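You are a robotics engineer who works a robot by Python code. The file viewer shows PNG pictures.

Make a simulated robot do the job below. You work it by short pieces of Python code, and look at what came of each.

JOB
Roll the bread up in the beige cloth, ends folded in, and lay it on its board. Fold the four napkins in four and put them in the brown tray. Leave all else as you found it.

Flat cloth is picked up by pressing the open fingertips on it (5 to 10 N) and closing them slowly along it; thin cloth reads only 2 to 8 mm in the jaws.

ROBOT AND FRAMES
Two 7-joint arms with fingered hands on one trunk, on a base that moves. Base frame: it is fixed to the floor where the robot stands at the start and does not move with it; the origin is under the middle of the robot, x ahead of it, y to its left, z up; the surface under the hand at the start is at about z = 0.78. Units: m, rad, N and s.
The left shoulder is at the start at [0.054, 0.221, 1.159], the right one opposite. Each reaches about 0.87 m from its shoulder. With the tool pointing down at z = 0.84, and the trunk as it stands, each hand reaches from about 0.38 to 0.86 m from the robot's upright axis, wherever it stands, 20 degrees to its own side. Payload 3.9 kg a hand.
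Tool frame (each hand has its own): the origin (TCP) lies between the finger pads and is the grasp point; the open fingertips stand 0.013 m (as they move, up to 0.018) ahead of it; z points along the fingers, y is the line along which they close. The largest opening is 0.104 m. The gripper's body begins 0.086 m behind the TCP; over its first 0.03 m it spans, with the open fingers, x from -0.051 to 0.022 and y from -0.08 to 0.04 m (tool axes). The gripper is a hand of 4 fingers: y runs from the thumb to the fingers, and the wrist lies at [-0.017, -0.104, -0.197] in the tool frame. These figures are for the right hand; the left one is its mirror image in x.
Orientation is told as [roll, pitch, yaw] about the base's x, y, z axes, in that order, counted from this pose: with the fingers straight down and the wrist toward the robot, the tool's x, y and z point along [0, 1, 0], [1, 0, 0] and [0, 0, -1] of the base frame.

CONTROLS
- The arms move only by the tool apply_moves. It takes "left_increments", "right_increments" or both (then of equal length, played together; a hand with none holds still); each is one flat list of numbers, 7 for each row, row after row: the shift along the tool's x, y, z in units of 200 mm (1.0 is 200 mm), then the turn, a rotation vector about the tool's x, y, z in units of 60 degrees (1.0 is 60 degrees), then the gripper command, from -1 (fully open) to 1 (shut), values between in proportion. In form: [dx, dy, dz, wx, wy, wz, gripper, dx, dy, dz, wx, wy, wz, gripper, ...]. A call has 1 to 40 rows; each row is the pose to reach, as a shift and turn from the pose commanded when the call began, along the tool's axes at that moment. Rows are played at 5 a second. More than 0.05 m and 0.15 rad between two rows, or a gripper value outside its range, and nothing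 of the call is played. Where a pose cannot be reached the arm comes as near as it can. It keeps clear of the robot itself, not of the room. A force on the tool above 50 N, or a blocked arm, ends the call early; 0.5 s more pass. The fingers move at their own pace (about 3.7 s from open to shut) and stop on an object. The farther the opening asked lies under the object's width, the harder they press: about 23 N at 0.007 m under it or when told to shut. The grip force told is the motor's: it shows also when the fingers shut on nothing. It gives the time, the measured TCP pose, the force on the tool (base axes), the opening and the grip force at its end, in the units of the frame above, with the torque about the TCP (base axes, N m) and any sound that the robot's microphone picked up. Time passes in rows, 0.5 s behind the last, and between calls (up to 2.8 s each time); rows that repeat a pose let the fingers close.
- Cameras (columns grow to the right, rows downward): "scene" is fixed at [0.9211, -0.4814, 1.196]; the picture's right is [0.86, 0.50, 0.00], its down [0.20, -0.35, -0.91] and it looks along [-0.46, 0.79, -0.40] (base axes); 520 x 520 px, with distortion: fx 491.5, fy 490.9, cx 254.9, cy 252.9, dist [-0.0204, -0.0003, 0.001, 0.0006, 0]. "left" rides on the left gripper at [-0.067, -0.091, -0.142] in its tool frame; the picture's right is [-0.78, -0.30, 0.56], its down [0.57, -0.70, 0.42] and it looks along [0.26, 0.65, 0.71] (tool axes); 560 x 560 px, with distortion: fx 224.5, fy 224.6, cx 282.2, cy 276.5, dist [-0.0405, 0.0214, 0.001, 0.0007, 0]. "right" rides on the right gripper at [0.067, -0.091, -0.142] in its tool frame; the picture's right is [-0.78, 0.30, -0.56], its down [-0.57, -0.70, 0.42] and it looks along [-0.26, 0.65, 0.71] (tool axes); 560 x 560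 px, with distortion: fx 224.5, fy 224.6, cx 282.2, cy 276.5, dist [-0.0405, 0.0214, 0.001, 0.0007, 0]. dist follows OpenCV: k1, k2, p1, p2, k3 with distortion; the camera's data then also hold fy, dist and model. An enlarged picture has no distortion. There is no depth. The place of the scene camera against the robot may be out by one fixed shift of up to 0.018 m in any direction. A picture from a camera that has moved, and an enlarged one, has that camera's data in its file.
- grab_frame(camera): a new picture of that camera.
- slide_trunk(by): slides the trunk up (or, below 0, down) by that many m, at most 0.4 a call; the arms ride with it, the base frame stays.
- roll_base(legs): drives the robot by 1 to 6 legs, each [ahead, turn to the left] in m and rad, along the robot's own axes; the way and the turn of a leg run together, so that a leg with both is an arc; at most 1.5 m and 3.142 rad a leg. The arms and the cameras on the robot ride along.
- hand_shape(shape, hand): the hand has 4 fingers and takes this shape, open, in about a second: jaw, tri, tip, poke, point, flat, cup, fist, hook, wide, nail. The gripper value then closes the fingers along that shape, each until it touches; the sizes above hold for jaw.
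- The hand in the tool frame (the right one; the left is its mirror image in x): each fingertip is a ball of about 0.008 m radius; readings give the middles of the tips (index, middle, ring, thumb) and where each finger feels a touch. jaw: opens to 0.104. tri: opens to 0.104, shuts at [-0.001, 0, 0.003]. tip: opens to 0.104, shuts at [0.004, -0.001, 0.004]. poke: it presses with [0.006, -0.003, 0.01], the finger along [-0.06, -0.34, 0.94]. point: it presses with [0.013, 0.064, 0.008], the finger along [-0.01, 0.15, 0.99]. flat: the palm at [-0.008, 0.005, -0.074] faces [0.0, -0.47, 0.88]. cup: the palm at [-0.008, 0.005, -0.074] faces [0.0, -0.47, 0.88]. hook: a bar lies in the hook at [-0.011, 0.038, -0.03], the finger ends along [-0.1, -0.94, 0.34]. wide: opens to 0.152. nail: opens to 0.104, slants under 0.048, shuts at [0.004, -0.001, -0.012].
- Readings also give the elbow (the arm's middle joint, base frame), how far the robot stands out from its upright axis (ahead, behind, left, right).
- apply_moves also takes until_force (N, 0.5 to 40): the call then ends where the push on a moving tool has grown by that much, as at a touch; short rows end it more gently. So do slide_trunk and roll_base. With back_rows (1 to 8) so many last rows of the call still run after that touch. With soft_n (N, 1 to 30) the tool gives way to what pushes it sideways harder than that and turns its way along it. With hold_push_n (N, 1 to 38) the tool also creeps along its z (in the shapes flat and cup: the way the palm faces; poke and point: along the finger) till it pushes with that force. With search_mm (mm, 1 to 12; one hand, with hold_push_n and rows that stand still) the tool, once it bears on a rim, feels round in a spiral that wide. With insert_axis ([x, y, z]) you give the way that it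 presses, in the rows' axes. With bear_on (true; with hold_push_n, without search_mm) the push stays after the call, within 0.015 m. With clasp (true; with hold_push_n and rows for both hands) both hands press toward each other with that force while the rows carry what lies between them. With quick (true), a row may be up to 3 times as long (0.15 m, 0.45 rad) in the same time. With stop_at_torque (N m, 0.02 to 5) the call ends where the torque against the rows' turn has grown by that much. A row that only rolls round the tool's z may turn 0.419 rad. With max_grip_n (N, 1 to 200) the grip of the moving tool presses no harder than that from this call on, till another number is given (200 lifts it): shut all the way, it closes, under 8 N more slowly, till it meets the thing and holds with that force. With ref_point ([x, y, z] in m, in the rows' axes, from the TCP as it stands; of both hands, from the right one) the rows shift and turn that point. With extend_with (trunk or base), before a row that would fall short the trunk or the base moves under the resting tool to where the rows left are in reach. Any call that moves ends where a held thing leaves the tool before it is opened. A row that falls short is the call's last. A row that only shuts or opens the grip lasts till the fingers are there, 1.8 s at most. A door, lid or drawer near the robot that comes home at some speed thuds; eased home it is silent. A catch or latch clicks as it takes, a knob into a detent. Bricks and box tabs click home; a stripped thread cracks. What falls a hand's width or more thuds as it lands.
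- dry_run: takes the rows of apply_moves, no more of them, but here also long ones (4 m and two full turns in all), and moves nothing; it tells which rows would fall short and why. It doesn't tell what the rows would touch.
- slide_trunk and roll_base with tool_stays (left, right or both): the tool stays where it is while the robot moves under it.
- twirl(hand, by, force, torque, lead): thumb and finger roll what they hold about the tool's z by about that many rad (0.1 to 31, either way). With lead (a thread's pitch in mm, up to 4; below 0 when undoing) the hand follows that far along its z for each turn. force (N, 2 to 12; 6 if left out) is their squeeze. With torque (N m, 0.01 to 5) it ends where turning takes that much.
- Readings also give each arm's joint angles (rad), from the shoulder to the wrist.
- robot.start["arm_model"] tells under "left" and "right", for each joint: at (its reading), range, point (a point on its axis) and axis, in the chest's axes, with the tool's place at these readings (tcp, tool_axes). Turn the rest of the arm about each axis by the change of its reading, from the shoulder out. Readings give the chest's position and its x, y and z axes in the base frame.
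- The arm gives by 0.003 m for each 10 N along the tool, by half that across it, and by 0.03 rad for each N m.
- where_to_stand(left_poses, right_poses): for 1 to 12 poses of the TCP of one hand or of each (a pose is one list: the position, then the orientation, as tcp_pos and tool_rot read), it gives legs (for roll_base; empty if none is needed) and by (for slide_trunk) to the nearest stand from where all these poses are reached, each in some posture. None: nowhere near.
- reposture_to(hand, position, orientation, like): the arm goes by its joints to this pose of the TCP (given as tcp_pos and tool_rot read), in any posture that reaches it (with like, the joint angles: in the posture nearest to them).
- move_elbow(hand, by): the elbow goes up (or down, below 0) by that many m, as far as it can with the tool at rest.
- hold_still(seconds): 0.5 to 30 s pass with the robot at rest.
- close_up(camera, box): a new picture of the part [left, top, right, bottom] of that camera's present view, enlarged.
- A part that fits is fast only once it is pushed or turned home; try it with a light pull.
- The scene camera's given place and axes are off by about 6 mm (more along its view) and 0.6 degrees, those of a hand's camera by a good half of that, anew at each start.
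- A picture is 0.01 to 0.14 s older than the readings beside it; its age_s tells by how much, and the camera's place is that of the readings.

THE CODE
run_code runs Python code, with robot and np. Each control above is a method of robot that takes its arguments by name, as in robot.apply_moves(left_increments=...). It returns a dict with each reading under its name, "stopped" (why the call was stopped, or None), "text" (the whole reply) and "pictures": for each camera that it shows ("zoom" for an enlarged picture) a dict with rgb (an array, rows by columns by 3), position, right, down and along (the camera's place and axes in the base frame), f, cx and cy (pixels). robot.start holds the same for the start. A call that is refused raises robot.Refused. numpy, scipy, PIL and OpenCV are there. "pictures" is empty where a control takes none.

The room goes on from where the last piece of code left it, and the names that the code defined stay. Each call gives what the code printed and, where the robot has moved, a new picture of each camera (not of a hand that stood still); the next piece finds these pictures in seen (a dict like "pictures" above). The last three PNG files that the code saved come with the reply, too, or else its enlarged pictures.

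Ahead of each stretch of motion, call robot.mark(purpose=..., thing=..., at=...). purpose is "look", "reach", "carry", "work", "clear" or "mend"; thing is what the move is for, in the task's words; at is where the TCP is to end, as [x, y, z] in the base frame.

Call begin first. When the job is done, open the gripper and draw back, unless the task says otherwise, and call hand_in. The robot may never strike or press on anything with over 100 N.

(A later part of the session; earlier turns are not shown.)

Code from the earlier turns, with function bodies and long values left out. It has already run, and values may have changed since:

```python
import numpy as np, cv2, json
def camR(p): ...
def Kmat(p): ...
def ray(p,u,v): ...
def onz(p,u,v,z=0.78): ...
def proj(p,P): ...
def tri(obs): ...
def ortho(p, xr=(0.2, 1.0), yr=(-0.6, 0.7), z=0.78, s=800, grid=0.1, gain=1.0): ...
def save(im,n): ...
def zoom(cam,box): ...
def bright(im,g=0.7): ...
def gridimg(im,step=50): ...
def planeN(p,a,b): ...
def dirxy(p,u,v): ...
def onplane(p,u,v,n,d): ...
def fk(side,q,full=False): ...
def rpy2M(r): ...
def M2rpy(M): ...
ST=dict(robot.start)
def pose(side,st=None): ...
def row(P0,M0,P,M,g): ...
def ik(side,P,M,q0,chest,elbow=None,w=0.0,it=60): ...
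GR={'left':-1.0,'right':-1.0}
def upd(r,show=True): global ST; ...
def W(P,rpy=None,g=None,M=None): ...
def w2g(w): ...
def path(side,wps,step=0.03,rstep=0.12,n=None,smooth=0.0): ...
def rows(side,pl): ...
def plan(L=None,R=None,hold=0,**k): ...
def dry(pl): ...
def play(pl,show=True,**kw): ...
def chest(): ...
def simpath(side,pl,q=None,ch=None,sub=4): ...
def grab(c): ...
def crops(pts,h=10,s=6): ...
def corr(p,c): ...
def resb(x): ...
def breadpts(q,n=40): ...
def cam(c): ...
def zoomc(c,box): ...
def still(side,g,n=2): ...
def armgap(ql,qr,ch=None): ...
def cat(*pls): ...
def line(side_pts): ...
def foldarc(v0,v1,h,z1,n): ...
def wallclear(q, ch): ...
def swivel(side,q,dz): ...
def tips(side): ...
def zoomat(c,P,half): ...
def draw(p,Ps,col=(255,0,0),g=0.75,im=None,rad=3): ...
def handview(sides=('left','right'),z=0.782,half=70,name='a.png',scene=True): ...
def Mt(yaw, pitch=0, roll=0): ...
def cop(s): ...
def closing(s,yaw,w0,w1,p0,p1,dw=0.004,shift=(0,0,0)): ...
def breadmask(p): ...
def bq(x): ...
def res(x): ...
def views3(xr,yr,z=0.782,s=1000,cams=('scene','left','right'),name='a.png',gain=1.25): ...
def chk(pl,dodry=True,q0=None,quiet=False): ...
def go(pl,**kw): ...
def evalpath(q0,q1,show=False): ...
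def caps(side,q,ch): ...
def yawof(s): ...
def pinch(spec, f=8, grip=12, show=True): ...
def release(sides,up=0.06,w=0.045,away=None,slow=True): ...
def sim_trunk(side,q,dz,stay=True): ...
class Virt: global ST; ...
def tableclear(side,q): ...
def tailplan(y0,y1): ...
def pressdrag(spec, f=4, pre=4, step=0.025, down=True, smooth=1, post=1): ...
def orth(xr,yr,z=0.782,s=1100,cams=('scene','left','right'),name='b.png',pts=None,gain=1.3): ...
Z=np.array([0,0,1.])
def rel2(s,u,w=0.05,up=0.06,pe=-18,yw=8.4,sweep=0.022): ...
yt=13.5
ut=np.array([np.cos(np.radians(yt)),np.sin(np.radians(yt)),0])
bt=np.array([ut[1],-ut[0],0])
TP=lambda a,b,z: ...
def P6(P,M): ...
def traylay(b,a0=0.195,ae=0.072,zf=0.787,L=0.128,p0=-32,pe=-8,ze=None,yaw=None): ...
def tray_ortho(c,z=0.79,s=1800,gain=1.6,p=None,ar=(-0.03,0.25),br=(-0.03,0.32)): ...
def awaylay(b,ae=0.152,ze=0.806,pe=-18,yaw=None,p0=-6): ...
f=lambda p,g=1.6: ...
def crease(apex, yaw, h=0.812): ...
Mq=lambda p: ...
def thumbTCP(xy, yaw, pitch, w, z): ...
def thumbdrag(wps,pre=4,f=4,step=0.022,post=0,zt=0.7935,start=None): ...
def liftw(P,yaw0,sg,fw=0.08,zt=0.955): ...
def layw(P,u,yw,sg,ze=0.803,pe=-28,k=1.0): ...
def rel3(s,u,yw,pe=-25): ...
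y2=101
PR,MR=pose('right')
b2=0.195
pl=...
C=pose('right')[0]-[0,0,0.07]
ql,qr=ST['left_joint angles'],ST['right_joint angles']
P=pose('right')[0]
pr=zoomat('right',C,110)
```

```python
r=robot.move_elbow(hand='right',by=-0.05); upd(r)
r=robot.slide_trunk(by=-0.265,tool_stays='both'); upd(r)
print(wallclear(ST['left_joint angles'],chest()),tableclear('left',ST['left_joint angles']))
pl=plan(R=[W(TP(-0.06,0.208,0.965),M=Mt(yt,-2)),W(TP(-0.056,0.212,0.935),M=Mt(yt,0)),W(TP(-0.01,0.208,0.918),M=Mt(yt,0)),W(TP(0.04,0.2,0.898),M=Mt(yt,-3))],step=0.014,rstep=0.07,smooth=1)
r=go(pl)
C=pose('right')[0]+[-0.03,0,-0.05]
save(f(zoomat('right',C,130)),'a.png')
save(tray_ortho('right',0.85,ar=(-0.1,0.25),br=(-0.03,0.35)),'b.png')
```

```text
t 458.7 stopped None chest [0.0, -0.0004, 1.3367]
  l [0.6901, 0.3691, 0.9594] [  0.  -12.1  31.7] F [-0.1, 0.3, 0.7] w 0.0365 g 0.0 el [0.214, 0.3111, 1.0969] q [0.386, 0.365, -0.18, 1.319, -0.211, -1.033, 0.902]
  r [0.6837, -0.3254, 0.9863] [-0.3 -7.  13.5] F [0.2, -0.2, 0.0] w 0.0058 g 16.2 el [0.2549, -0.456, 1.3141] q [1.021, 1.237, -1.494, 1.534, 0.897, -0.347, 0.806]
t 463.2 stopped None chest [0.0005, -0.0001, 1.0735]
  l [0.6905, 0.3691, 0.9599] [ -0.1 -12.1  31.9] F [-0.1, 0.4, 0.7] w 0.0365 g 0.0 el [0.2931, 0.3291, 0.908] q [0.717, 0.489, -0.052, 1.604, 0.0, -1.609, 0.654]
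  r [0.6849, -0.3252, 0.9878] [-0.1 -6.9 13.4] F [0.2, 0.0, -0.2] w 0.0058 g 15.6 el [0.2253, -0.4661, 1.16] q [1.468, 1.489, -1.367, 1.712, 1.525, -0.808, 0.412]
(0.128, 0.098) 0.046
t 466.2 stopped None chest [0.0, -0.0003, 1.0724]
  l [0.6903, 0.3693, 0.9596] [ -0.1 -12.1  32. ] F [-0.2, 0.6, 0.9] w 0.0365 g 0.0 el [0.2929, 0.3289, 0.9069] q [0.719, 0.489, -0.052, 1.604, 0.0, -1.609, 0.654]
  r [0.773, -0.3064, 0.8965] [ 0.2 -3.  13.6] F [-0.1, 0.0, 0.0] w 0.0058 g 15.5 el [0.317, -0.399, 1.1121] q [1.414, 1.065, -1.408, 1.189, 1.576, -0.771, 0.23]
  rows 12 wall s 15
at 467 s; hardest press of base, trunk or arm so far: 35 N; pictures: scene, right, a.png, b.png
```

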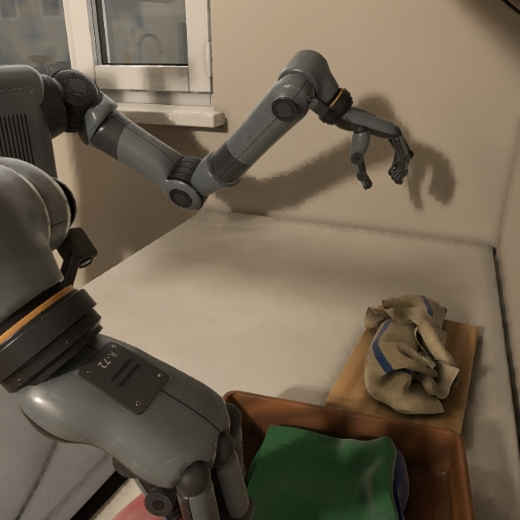

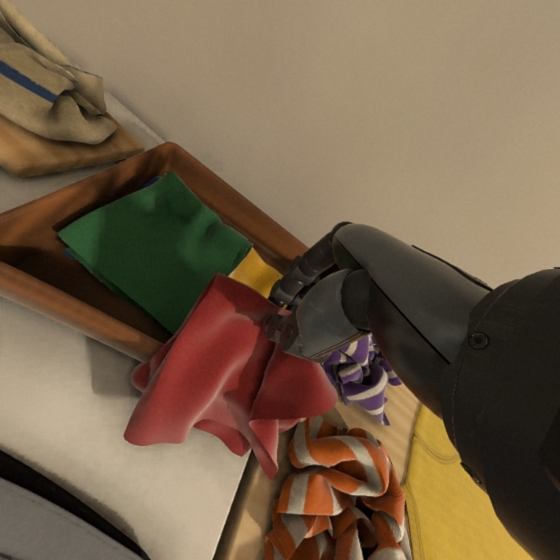

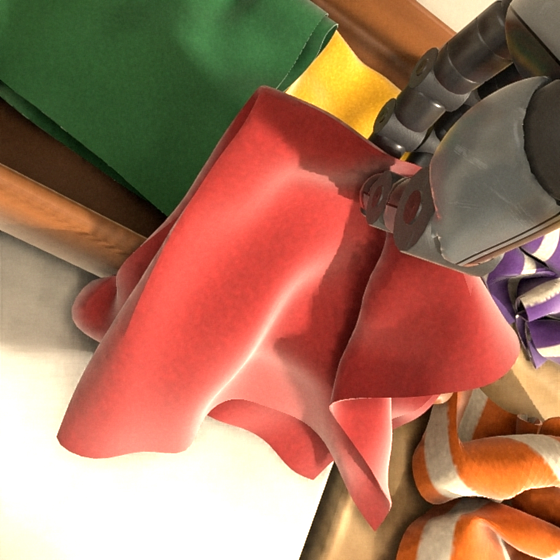

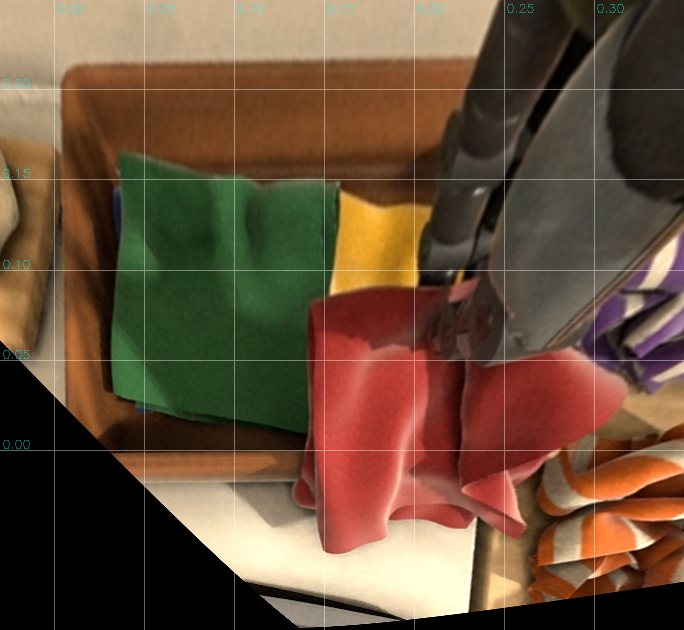

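```python
pl=plan(R=[W(TP(0.075,0.222,0.878),M=Mt(yt+3,-9)),W(TP(0.112,0.232,0.86),M=Mt(yt+6,-17)),W(TP(0.127,0.228,0.85),M=Mt(yt+7,-22))],step=0.012,rstep=0.06,smooth=1)
Q=chk(pl)
r=go(pl)
C=pose('right')[0]+[-0.04,0,-0.03]
save(f(zoomat('right',C,150)),'a.png')
save(tray_ortho('right',0.82,ar=(-0.05,0.25),br=(-0.03,0.35)),'b.png')
```

```text
right err 0.0158 margin [1.57 0.93 1.17 0.22 1.03 1.27 2.22] elbow [ 0.372 -0.28   1.054] q [ 1.32  0.53 -0.68  0.25  1.66 -0.66 -0.78] 
  gap (0.32, 0, 0) row 1 of 9
  dry: right hand would fall short: row 8, 9 (row 8: the arm is stretched; short by 0.006 m and 0.017 rad; the last pose is in reach with the trunk moved by -0.05 m; with extend_with the robot looks for a place from which the rows are in reach)
right fingertips at the last pose, as now bent (base frame): [[0.871, -0.303, 0.851], [0.879, -0.321, 0.851], [0.879, -0.341, 0.852], [0.86, -0.316, 0.847]]
  right err 0.0158 margin [1.57 0.93 1.17 0.22 1.03 1.27 2.22] elbow [ 0.372 -0.28   1.054] q [ 1.32  0.53 -0.68  0.25  1.66 -0.66 -0.78] 
  gap (0.32, 0, 0) row 1 of 9
  dry: right hand would fall short: row 8, 9 (row 8: the arm is stretched; short by 0.006 m and 0.017 rad; the last pose is in reach with the trunk moved by -0.05 m; with extend_with the robot looks for a place from which the rows are in reach)
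right fingertips at the last pose, as now bent (base frame): [[0.871, -0.303, 0.851], [0.879, -0.321, 0.851], [0.879, -0.341, 0.852], [0.86, -0.316, 0.847]]
Traceback (most recent call last):
  File "code199", line 3, in <module>
    r=go(pl)
  File "code50", line 21, in go
    if not Q['ok']: raise RuntimeError('check failed; not moved')
                    ^^^^^^^^^^^^^^^^^^^^^^^^^^^^^^^^^^^^^^^^^^^^^
RuntimeError: check failed; not moved
at 467 s; hardest press of base, trunk or arm so far: 35 N; pictures: scene
```

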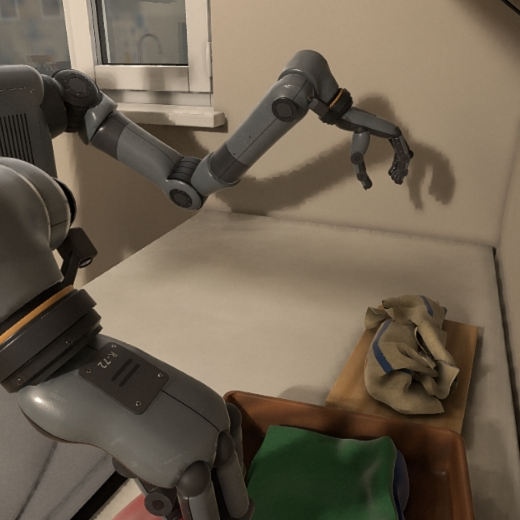

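```python
pl=plan(R=[W(TP(0.075,0.222,0.878),M=Mt(yt,-11)),W(TP(0.108,0.23,0.86),M=Mt(yt,-21)),W(TP(0.122,0.226,0.85),M=Mt(yt,-25))],step=0.012,rstep=0.06,smooth=1)
Q=chk(pl)
r=go(pl)
C=pose('right')[0]+[-0.04,0,-0.03]
save(f(zoomat('right',C,150)),'a.png')
save(tray_ortho('right',0.82,ar=(-0.05,0.25),br=(-0.03,0.35)),'b.png')
```

```text
right err 0.0000 margin [1.57 1.22 1.16 0.77 1.23 1.28 2.79] elbow [ 0.344 -0.355  1.048] q [ 1.25  0.82 -1.29  0.8   1.63 -0.31 -0.06] 
  gap (0.32, 0, 0) row 1 of 9
  dry: every row is in reach
t 468.9 stopped None chest [0.0001, -0.0002, 1.0724]
  l [0.6904, 0.3693, 0.9594] [ -0.1 -12.1  31.9] F [0.0, 0.5, 0.3] w 0.0365 g 0.0 el [0.2929, 0.3289, 0.9069] q [0.719, 0.489, -0.052, 1.604, 0.0, -1.609, 0.654]
  r [0.8593, -0.3135, 0.8498] [ -0.3 -25.   13.4] F [0.1, 0.2, -0.1] w 0.0058 g 15.7 el [0.3431, -0.356, 1.0468] q [1.241, 0.819, -1.279, 0.813, 1.59, -0.307, -0.023]
  rows 9 wall s 16
at 469 s; hardest press of base, trunk or arm so far: 35 N; pictures: scene, right, a.png, b.png
```

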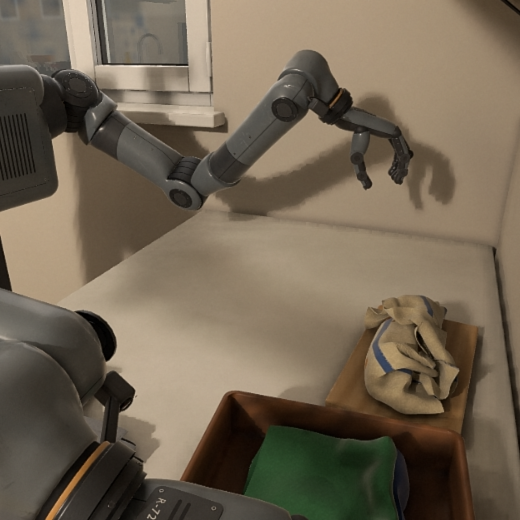

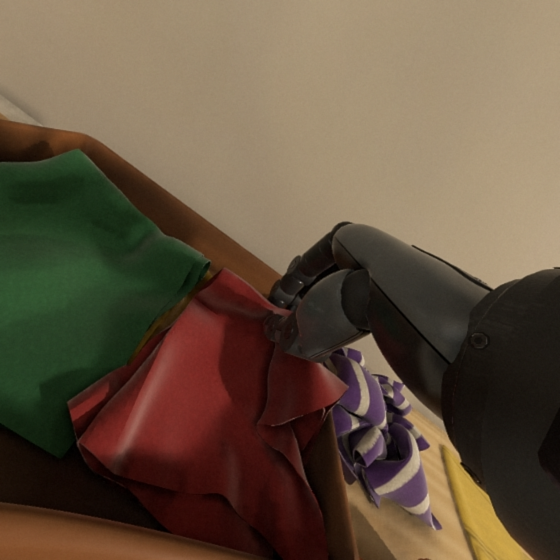

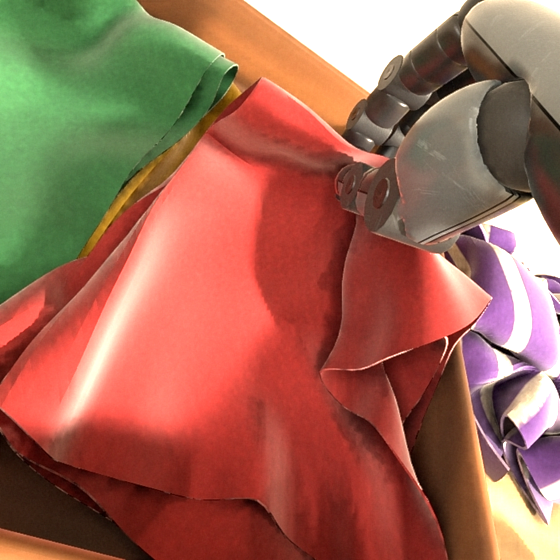

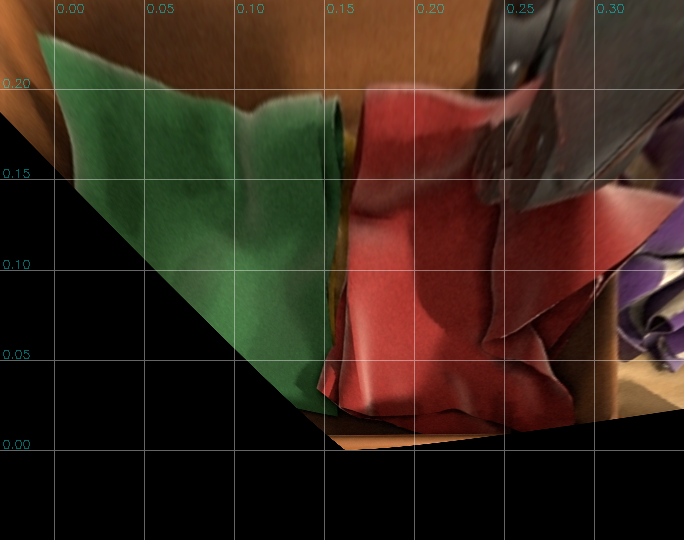

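```python
pl=plan(R=[W(TP(0.124,0.218,0.838),M=Mt(yt+2,-25)),W(TP(0.131,0.2,0.83),M=Mt(yt+5,-25)),W(TP(0.139,0.186,0.825),M=Mt(yt+7,-25))],step=0.008,rstep=0.04,smooth=1)
Q=chk(pl)
r=go(pl)
C=pose('right')[0]+[-0.04,0,-0.02]
save(f(zoomat('right',C,160)),'a.png')
save(tray_ortho('right',0.81,ar=(-0.05,0.25),br=(-0.03,0.35)),'b.png')
```

```text
right err 0.0000 margin [1.72 0.98 1.33 0.42 1.03 1.53 2.36] elbow [ 0.365 -0.294  1.032] q [ 1.25  0.57 -0.96  0.45  1.83 -0.48 -0.65] 
  gap (0.321, 0, 0) row 1 of 7
  dry: every row is in reach
t 470.9 stopped None chest [0.0, -0.0002, 1.0724]
  l [0.6903, 0.3693, 0.9595] [ -0.1 -12.1  32. ] F [-0.1, 0.6, 0.1] w 0.0365 g 0.0 el [0.2929, 0.3289, 0.9069] q [0.719, 0.489, -0.052, 1.604, 0.0, -1.609, 0.654]
  r [0.8664, -0.2709, 0.8254] [  0.  -25.1  20.6] F [0.1, -0.4, -0.1] w 0.0058 g 16.5 el [0.3649, -0.2939, 1.031] q [1.244, 0.576, -0.944, 0.457, 1.824, -0.48, -0.644]
  rows 7 wall s 17
at 471 s; hardest press of base, trunk or arm so far: 35 N; pictures: scene, right, a.png, b.png
```

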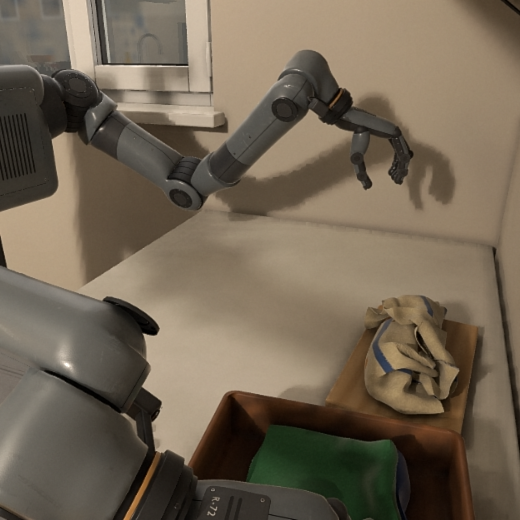

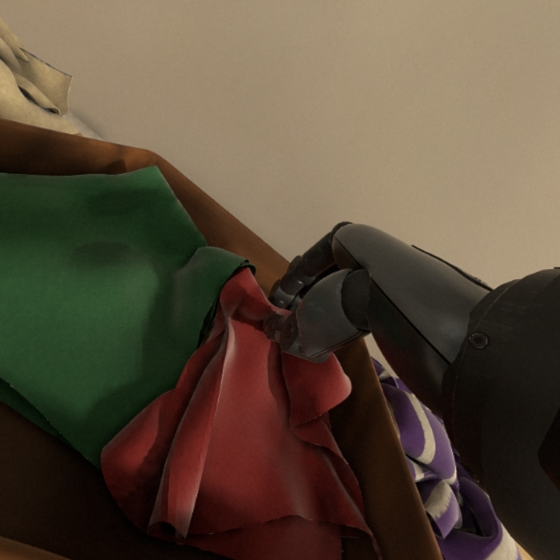

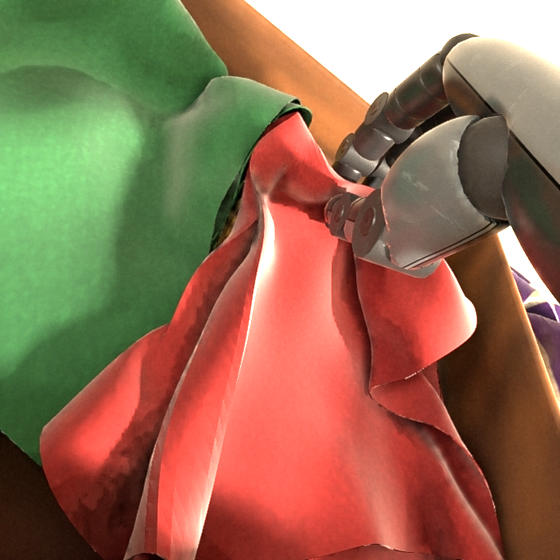

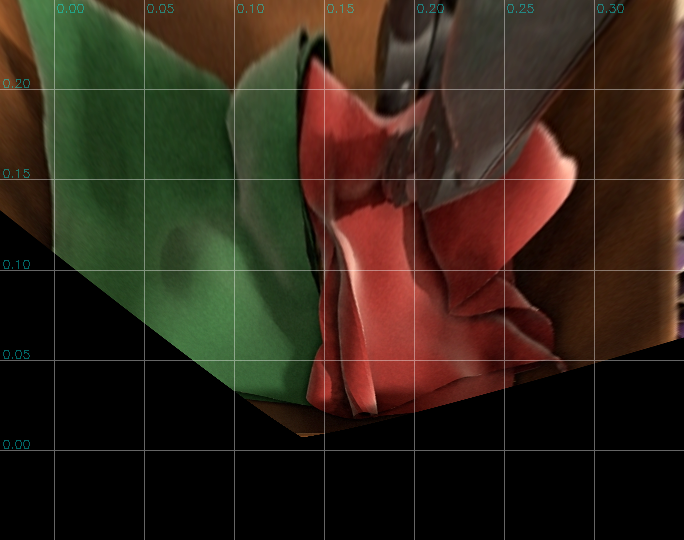

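```python
robot.mark(purpose='mend',thing='red napkin: pleated, lay it anew',at=list(TP(0.0,0.17,0.995)))
pl=plan(R=[W(TP(0.131,0.205,0.835),M=Mt(yt+2,-24)),W(TP(0.115,0.208,0.88),M=Mt(yt,-18,3)),W(TP(0.085,0.205,0.945),M=Mt(yt,-10,10)),W(TP(0.04,0.19,0.995),M=Mt(yt,-4,18)),W(TP(-0.04,0.13,1.0),M=Mt(yt,-2,20))],step=0.018,rstep=0.07,smooth=1)
Q=chk(pl)
r=go(pl)
C=pose('right')[0]-[0,0,0.07]
save(np.hstack([f(zoomat('scene',C,130)),f(zoomat('right',C,120))[20:540]]),'a.png')
save(np.hstack([tray_ortho('scene',0.81),tray_ortho('right',0.81)]),'b.png')
```

```text
right err 0.0000 margin [1.51 1.11 1.31 0.65 0.97 0.99 2.64] elbow [ 0.251 -0.454  1.144] q [ 1.4   1.37 -1.18  1.57  1.87 -0.92  0.36] 
  gap (0.319, 0, 0) row 11 of 18
  dry: every row is in reach
t 474.9 stopped None chest [0.0, -0.0001, 1.0736]
  l [0.6902, 0.3693, 0.9595] [ -0.2 -12.1  32. ] F [0.5, 0.5, 0.4] w 0.0365 g 0.1 el [0.2929, 0.3291, 0.908] q [0.716, 0.489, -0.052, 1.604, 0.0, -1.607, 0.654]
  r [0.6797, -0.2577, 1.0005] [19.9 -2.  13.7] F [0.2, -0.3, -0.4] w 0.0058 g 15.8 el [0.251, -0.453, 1.149] q [1.426, 1.377, -1.216, 1.571, 1.883, -0.908, 0.351]
  rows 18 wall s 32
at 477 s; hardest press of base, trunk or arm so far: 35 N; pictures: scene, right, a.png, b.png
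```

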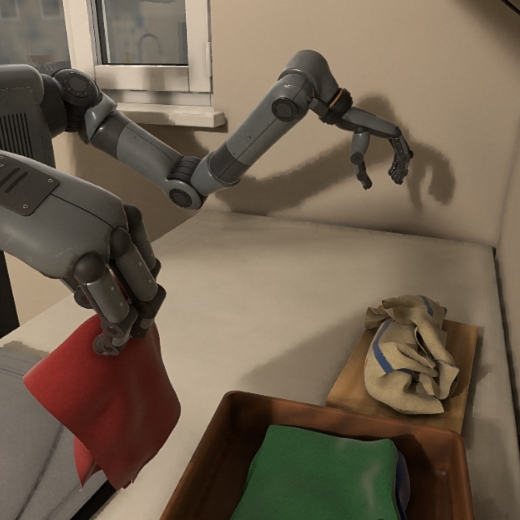

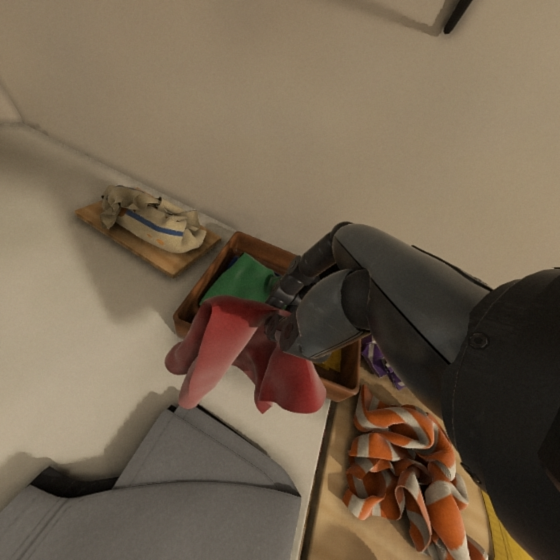

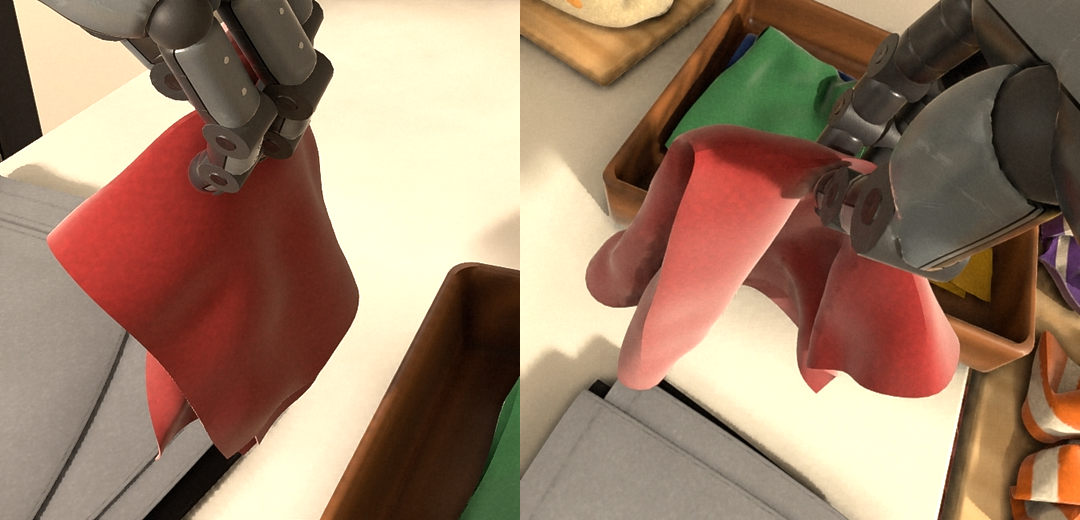

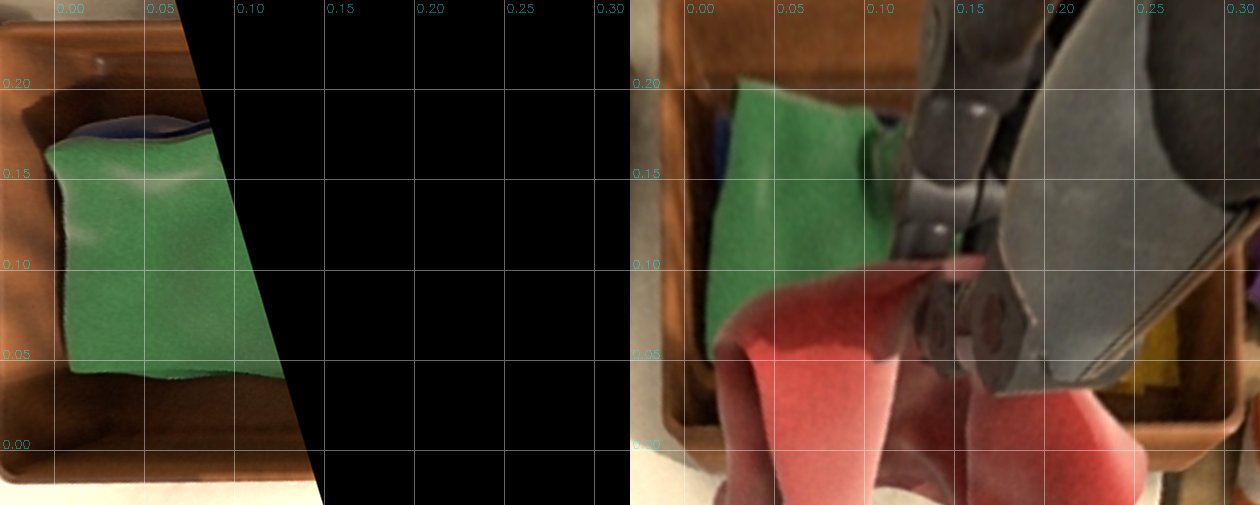

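```python
robot.mark(purpose='mend',thing='red napkin: smooth it on the table',at=[0.665,0.07,0.803])
y3=13; u3=np.array([np.cos(np.radians(y3)),np.sin(np.radians(y3)),0]); S3=np.array([0.50,0.03,0])
q3=lambda a,z:S3+a*u3+z*Z
pl=plan(R=[W([0.58,-0.09,0.995],M=Mt(y3,0,8)),W(q3(0,0.96),M=Mt(y3,2)),W(q3(0.0,0.925),M=Mt(y3,3)),W(q3(0.05,0.897),M=Mt(y3,3)),W(q3(0.105,0.86),M=Mt(y3,3)),W(q3(0.145,0.823),M=Mt(y3,3)),W(q3(0.172,0.803),M=Mt(y3,3))],step=0.018,rstep=0.07,smooth=1)
Q=chk(pl); print(min(Q['gaps']))
if Q['ok']:
    r=go(pl)
    C=pose('right')[0]+[-0.05,0,0]
    save(np.hstack([f(zoomat('scene',C,70)),f(zoomat('right',C,140))[20:540]]),'a.png')
    orth((0.45,0.75),(-0.1,0.22),cams=('scene','right'),gain=1.5,s=1600)
```

```text
right err 0.0000 margin [1.28 0.89 0.96 0.29 1.03 0.71 1.49] elbow [ 0.379 -0.248  1.082] q [ 1.51  0.49 -1.6   1.4   1.04 -0.96  1.24] 
  gap (0.115, 2, 8) row 29 of 33
  dry: every row is in reach
0.115
t 483.7 stopped None chest [0.0007, 0.0002, 1.0721]
  l [0.6906, 0.3697, 0.9591] [ -0.1 -12.1  32. ] F [0.2, 0.2, 0.2] w 0.0365 g 0.1 el [0.294, 0.3291, 0.907] q [0.719, 0.489, -0.052, 1.604, 0.0, -1.611, 0.653]
  r [0.6686, 0.0702, 0.8034] [ 0.3  3.  12.9] F [0.1, -0.2, 0.2] w 0.0058 g 15.8 el [0.379, -0.2479, 1.08] q [1.51, 0.49, -1.595, 1.393, 1.042, -0.96, 1.234]
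  rows 33 wall s 29
at 484 s; hardest press of base, trunk or arm so far: 35 N; pictures: scene, right, a.png, b.png
```

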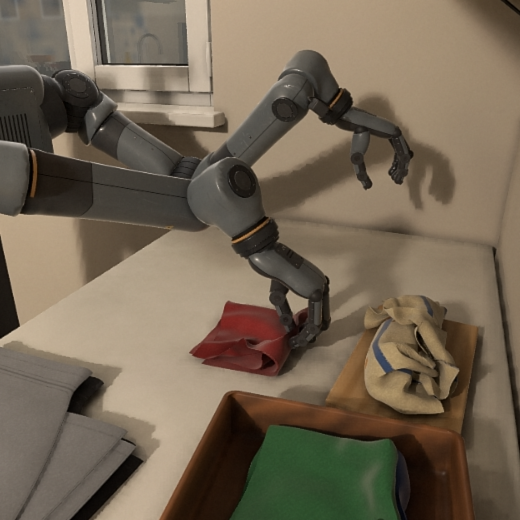

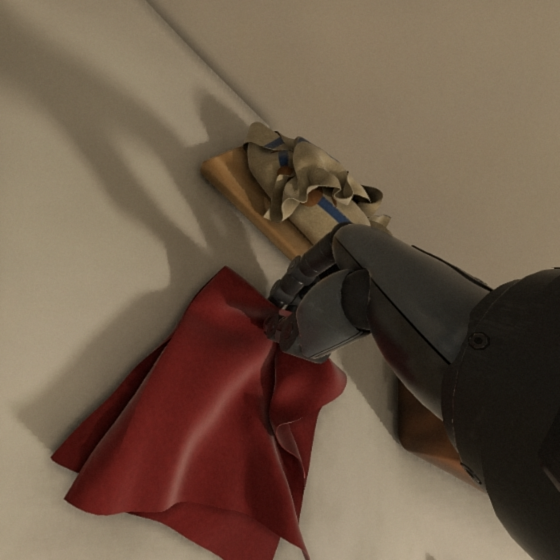

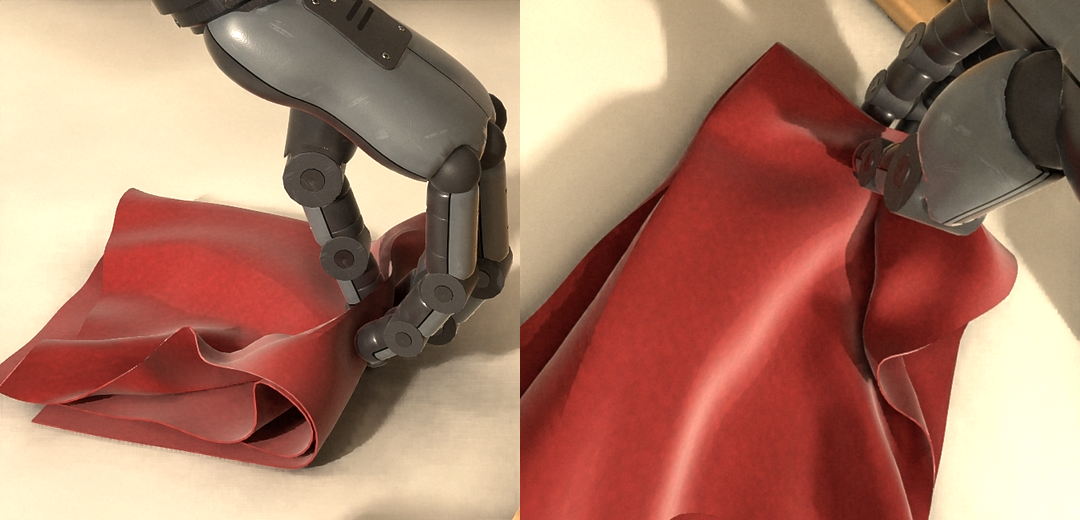

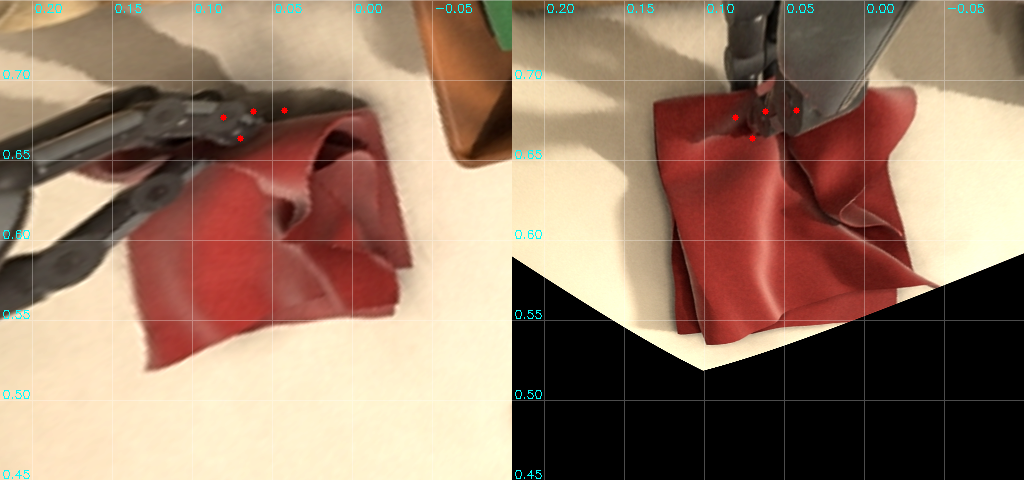

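```python
p1=zoomat('scene',[0.61,0.05,0.79],90)
save(np.hstack([f(p1,1.5), f(cam('right'),1.5)[20:540]]),'a.png')
orth((0.48,0.78),(-0.1,0.2),s=1700,cams=('scene','right'),gain=1.6)
save(np.hstack([f(cam('scene'),1.3), f(cam('left'),1.5)[20:540]]),'c.png')
print(pose('right'),tips('right'),GR)
```

```text
(array([0.6686, 0.0702, 0.8034]), array([[-0.2229,  0.9735, -0.0518],
       [ 0.9748,  0.2228, -0.0067],
       [ 0.005 , -0.052 , -0.9986]])) [[0.6763 0.0801 0.7998]
 [0.6803 0.0615 0.7985]
 [0.681  0.0421 0.8024]
 [0.6635 0.0699 0.8028]] {'left': 0.3, 'right': 1.0}
at 484 s; hardest press of base, trunk or arm so far: 35 N; pictures: a.png, b.png, c.png
```

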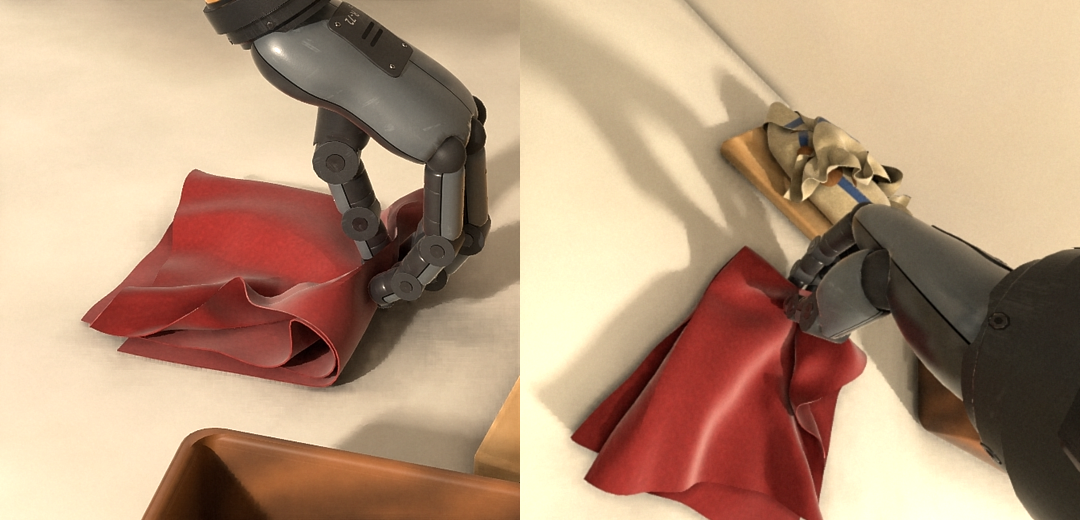

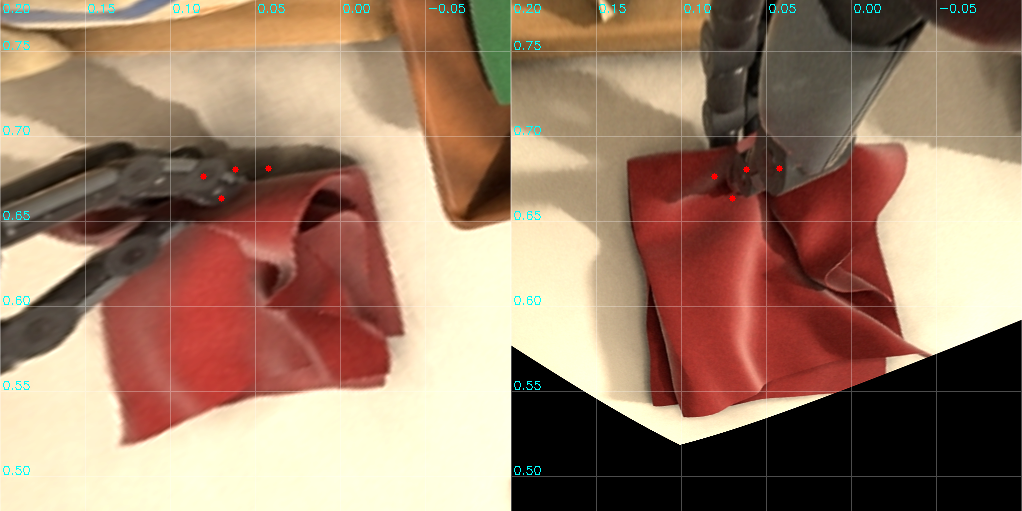

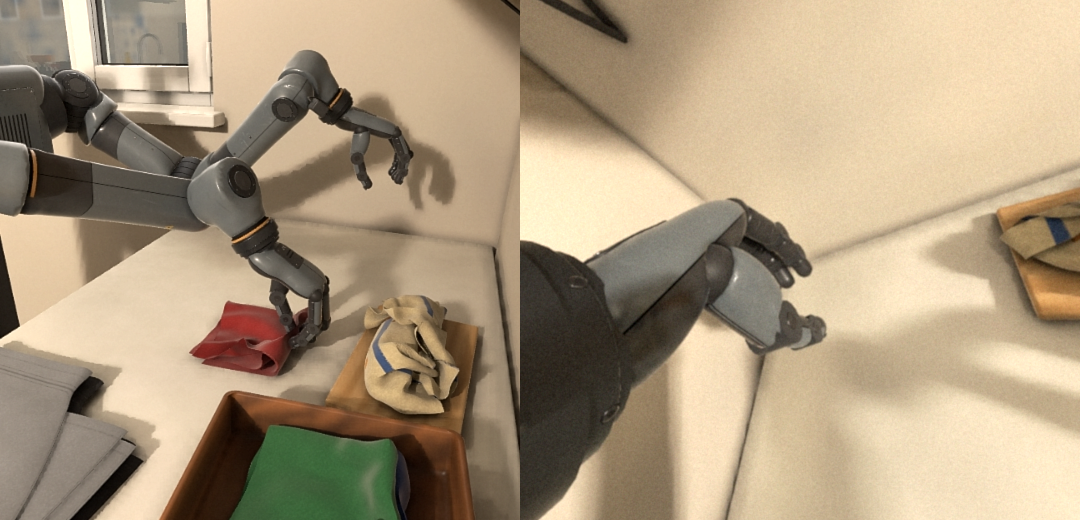

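```python
p1=zoomat('scene',[0.63,0.0,0.80],48)
p2=zoomat('right',[0.62,0.03,0.80],110)
save(np.hstack([f(p1,1.8), f(p2,1.8)[20:540]]),'a.png')
p3=zoomat('scene',[0.82,0.10,0.83],85)
p4=zoomat('right',[0.82,0.10,0.83],90)
save(np.hstack([f(p3,1.3), f(p4,1.5)[20:540]]),'b.png')
```

```text
at 484 s; hardest press of base, trunk or arm so far: 35 N; pictures: a.png, b.png
```

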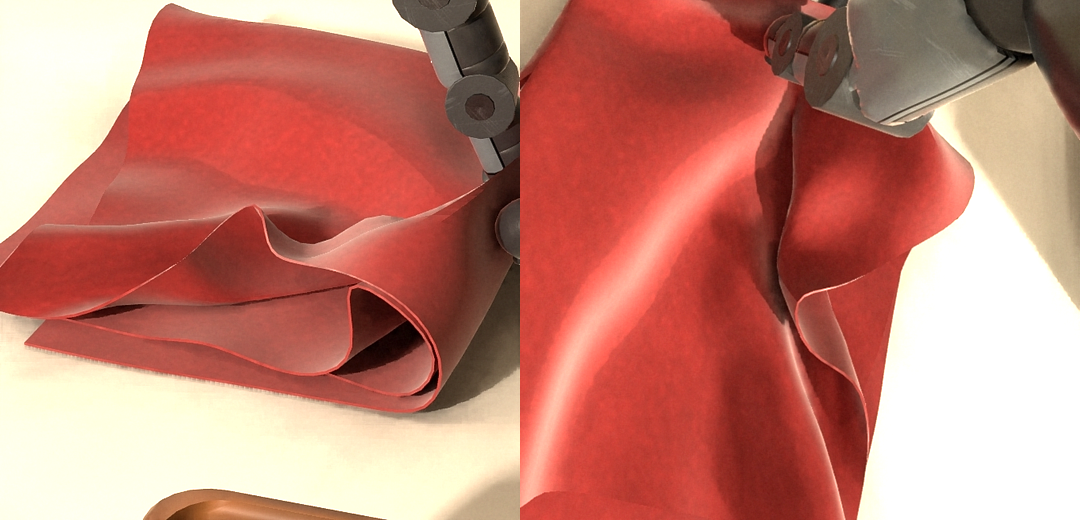

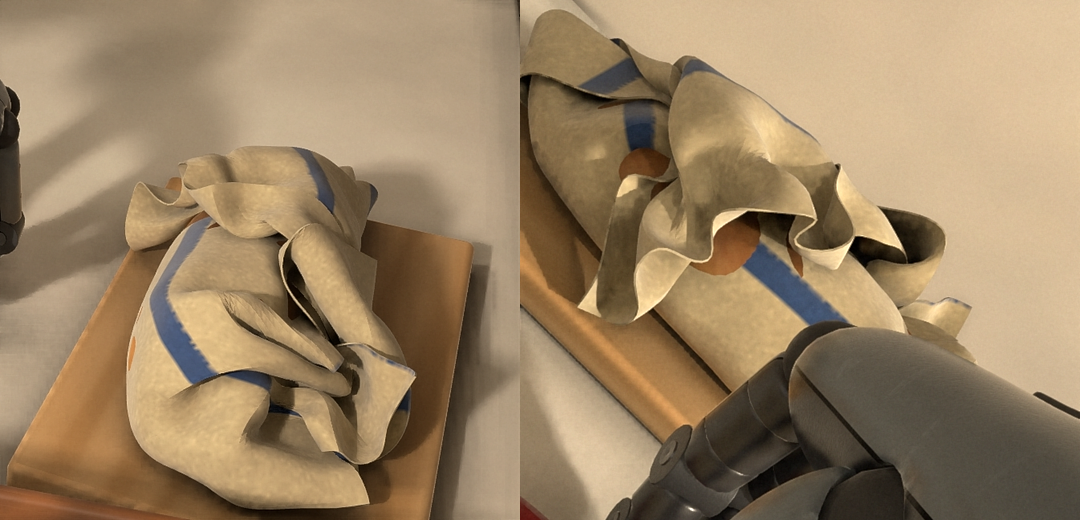

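```python
P,M=pose('right'); u=np.array([np.cos(np.radians(13)),np.sin(np.radians(13)),0]); v=np.array([u[1],-u[0],0])
rows=[(P+0.005*u,M,w2g(0.008)),(P+0.010*u+0.001*Z,M,w2g(0.017)),(P+0.015*u+0.003*Z,M,w2g(0.026)),(P+0.018*u+0.008*Z,M,w2g(0.034)),(P+0.017*u+0.022*Z,Mt(13,2),w2g(0.04)),(P+0.012*u+0.04*Z+0.006*v,Mt(13,1),w2g(0.042)),(P+0.004*u+0.055*Z+0.02*v,Mt(13,0),w2g(0.042)),(P+0.0*u+0.06*Z+0.035*v,Mt(13,-1),w2g(0.042))]
robot.mark(purpose='mend',thing='red napkin: let go to straighten its open side',at=list(rows[-1][0]))
r=go({'right':rows})
p1=zoomat('scene',[0.62,0.04,0.79],75)
save(np.hstack([f(p1,1.6), f(cam('right'),1.5)[20:540]]),'a.png')
orth((0.48,0.78),(-0.1,0.2),s=1700,cams=('scene','right'),gain=1.6)
```

```text
Traceback (most recent call last):
  File "code207", line 4, in <module>
    r=go({'right':rows})
  File "code50", line 20, in go
    Q=chk(pl,quiet=True)
  File "code50", line 15, in chk
    d=dry(pl); msg.append('  dry: '+d); ok=ok and d.startswith('every')
  File "code11", line 42, in dry
    t=robot.dry_run(**{s+'_increments':rows(s,p) for s,p in pl.items()})['text']; return t.split('\n')[0] if 'every row' in t else t
                                       ~~~~^^^^^
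TypeError: 'list' object is not callable
at 484 s; hardest press of base, trunk or arm so far: 35 N; pictures: none, as the robot has not moved
```

```python
rr=rows
def rows(side,pl):
    P0,M0=pose(side); out=[]
    for P,M,g in pl: out+=row(P0,M0,P,M,float(np.clip(g,-1,1)))
    return [float(x) for x in out]
robot.mark(purpose='mend',thing='red napkin: let go to straighten its open side',at=[float(x) for x in rr[-1][0]])
r=go({'right':rr})
p1=zoomat('scene',[0.62,0.04,0.79],75)
save(np.hstack([f(p1,1.6), f(cam('right'),1.5)[20:540]]),'a.png')
orth((0.48,0.78),(-0.1,0.2),s=1700,cams=('scene','right'),gain=1.6)
```

```text
t 486.0 stopped None chest [0.0004, 0.0003, 1.0723]
  l [0.6904, 0.3696, 0.9592] [ -0.2 -12.1  32. ] F [-0.1, 0.3, 0.4] w 0.0365 g 0.1 el [0.294, 0.3291, 0.907] q [0.719, 0.489, -0.052, 1.604, 0.0, -1.609, 0.653]
  r [0.6762, 0.0356, 0.864] [ 0.  -0.9 12.8] F [0.1, 0.0, -0.2] w 0.0418 g 0.1 el [0.3718, -0.2879, 1.1109] q [1.562, 0.656, -1.559, 1.548, 1.031, -0.983, 1.23]
  rows 8 wall s 7
at 486 s; hardest press of base, trunk or arm so far: 35 N; pictures: scene, right, a.png, b.png
```

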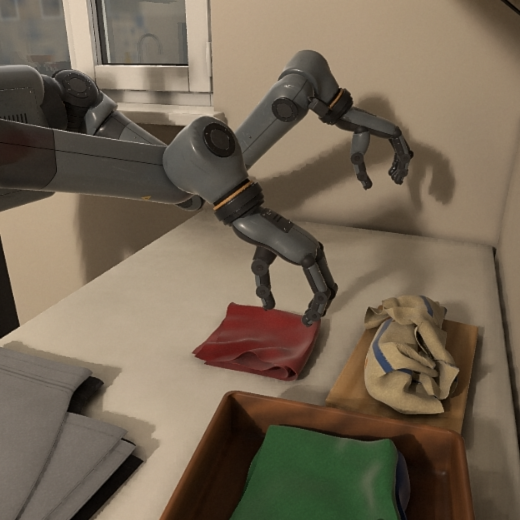

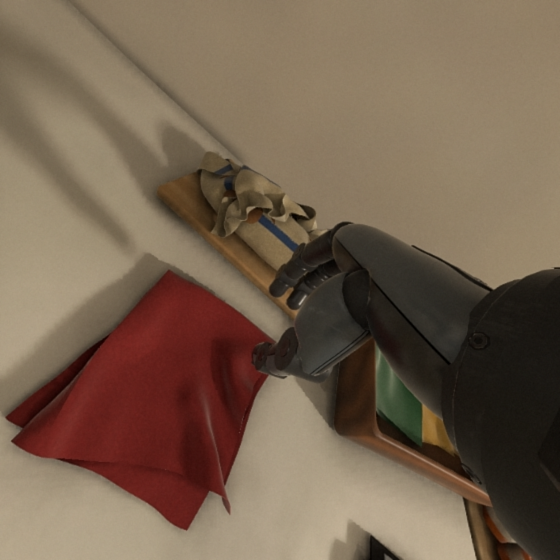

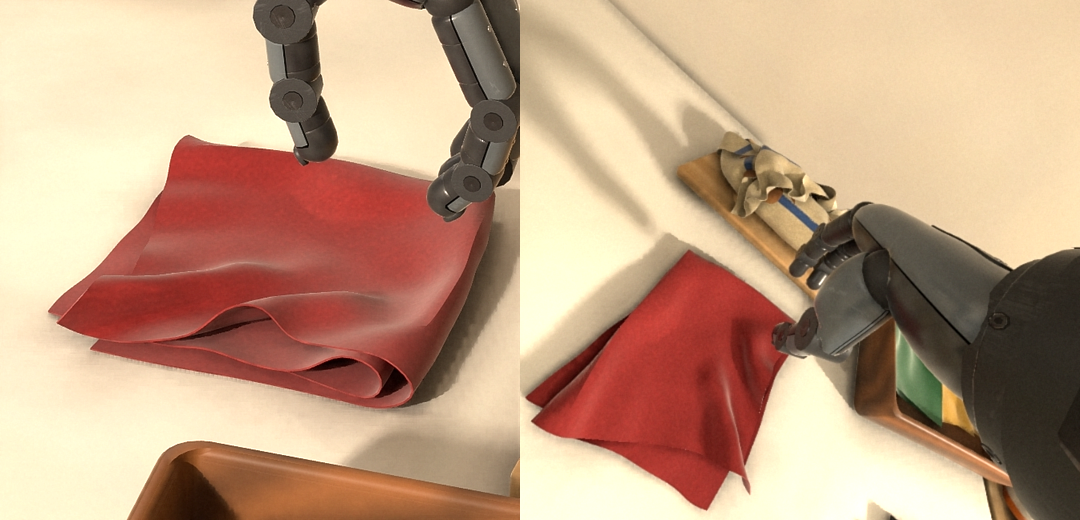

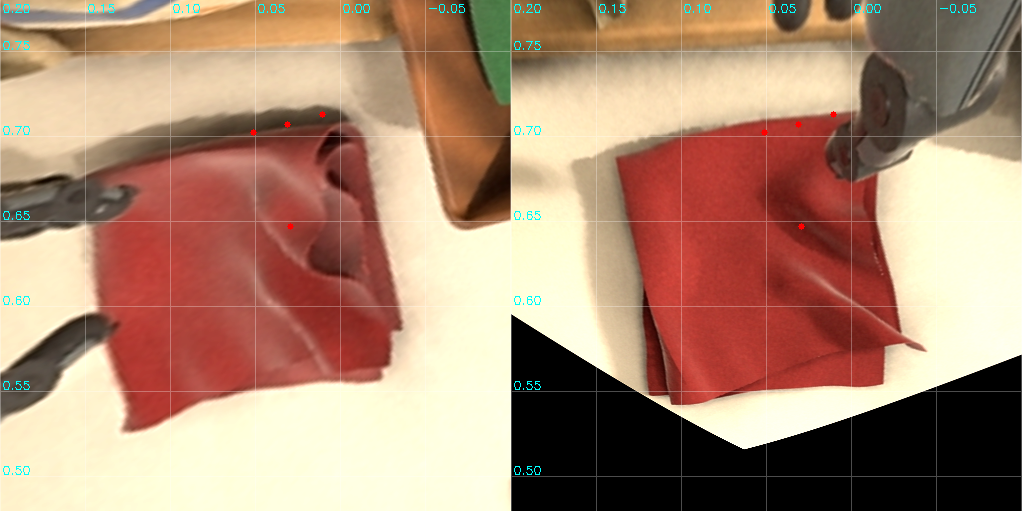

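```python
ps=zoomat('scene',[0.66,0.03,0.79],55); pr=zoomat('right',[0.66,0.06,0.79],100)
save(np.hstack([f(ps,1.7),f(pr,1.7)[20:540]]),'a.png')
save(np.hstack([tray_ortho('scene',0.81),tray_ortho('right',0.81)]),'b.png')
save(f(zoomc('scene',[200,360,480,520]),1.6),'c.png')
```

```text
at 486 s; hardest press of base, trunk or arm so far: 35 N; pictures: a.png, b.png, c.png
```

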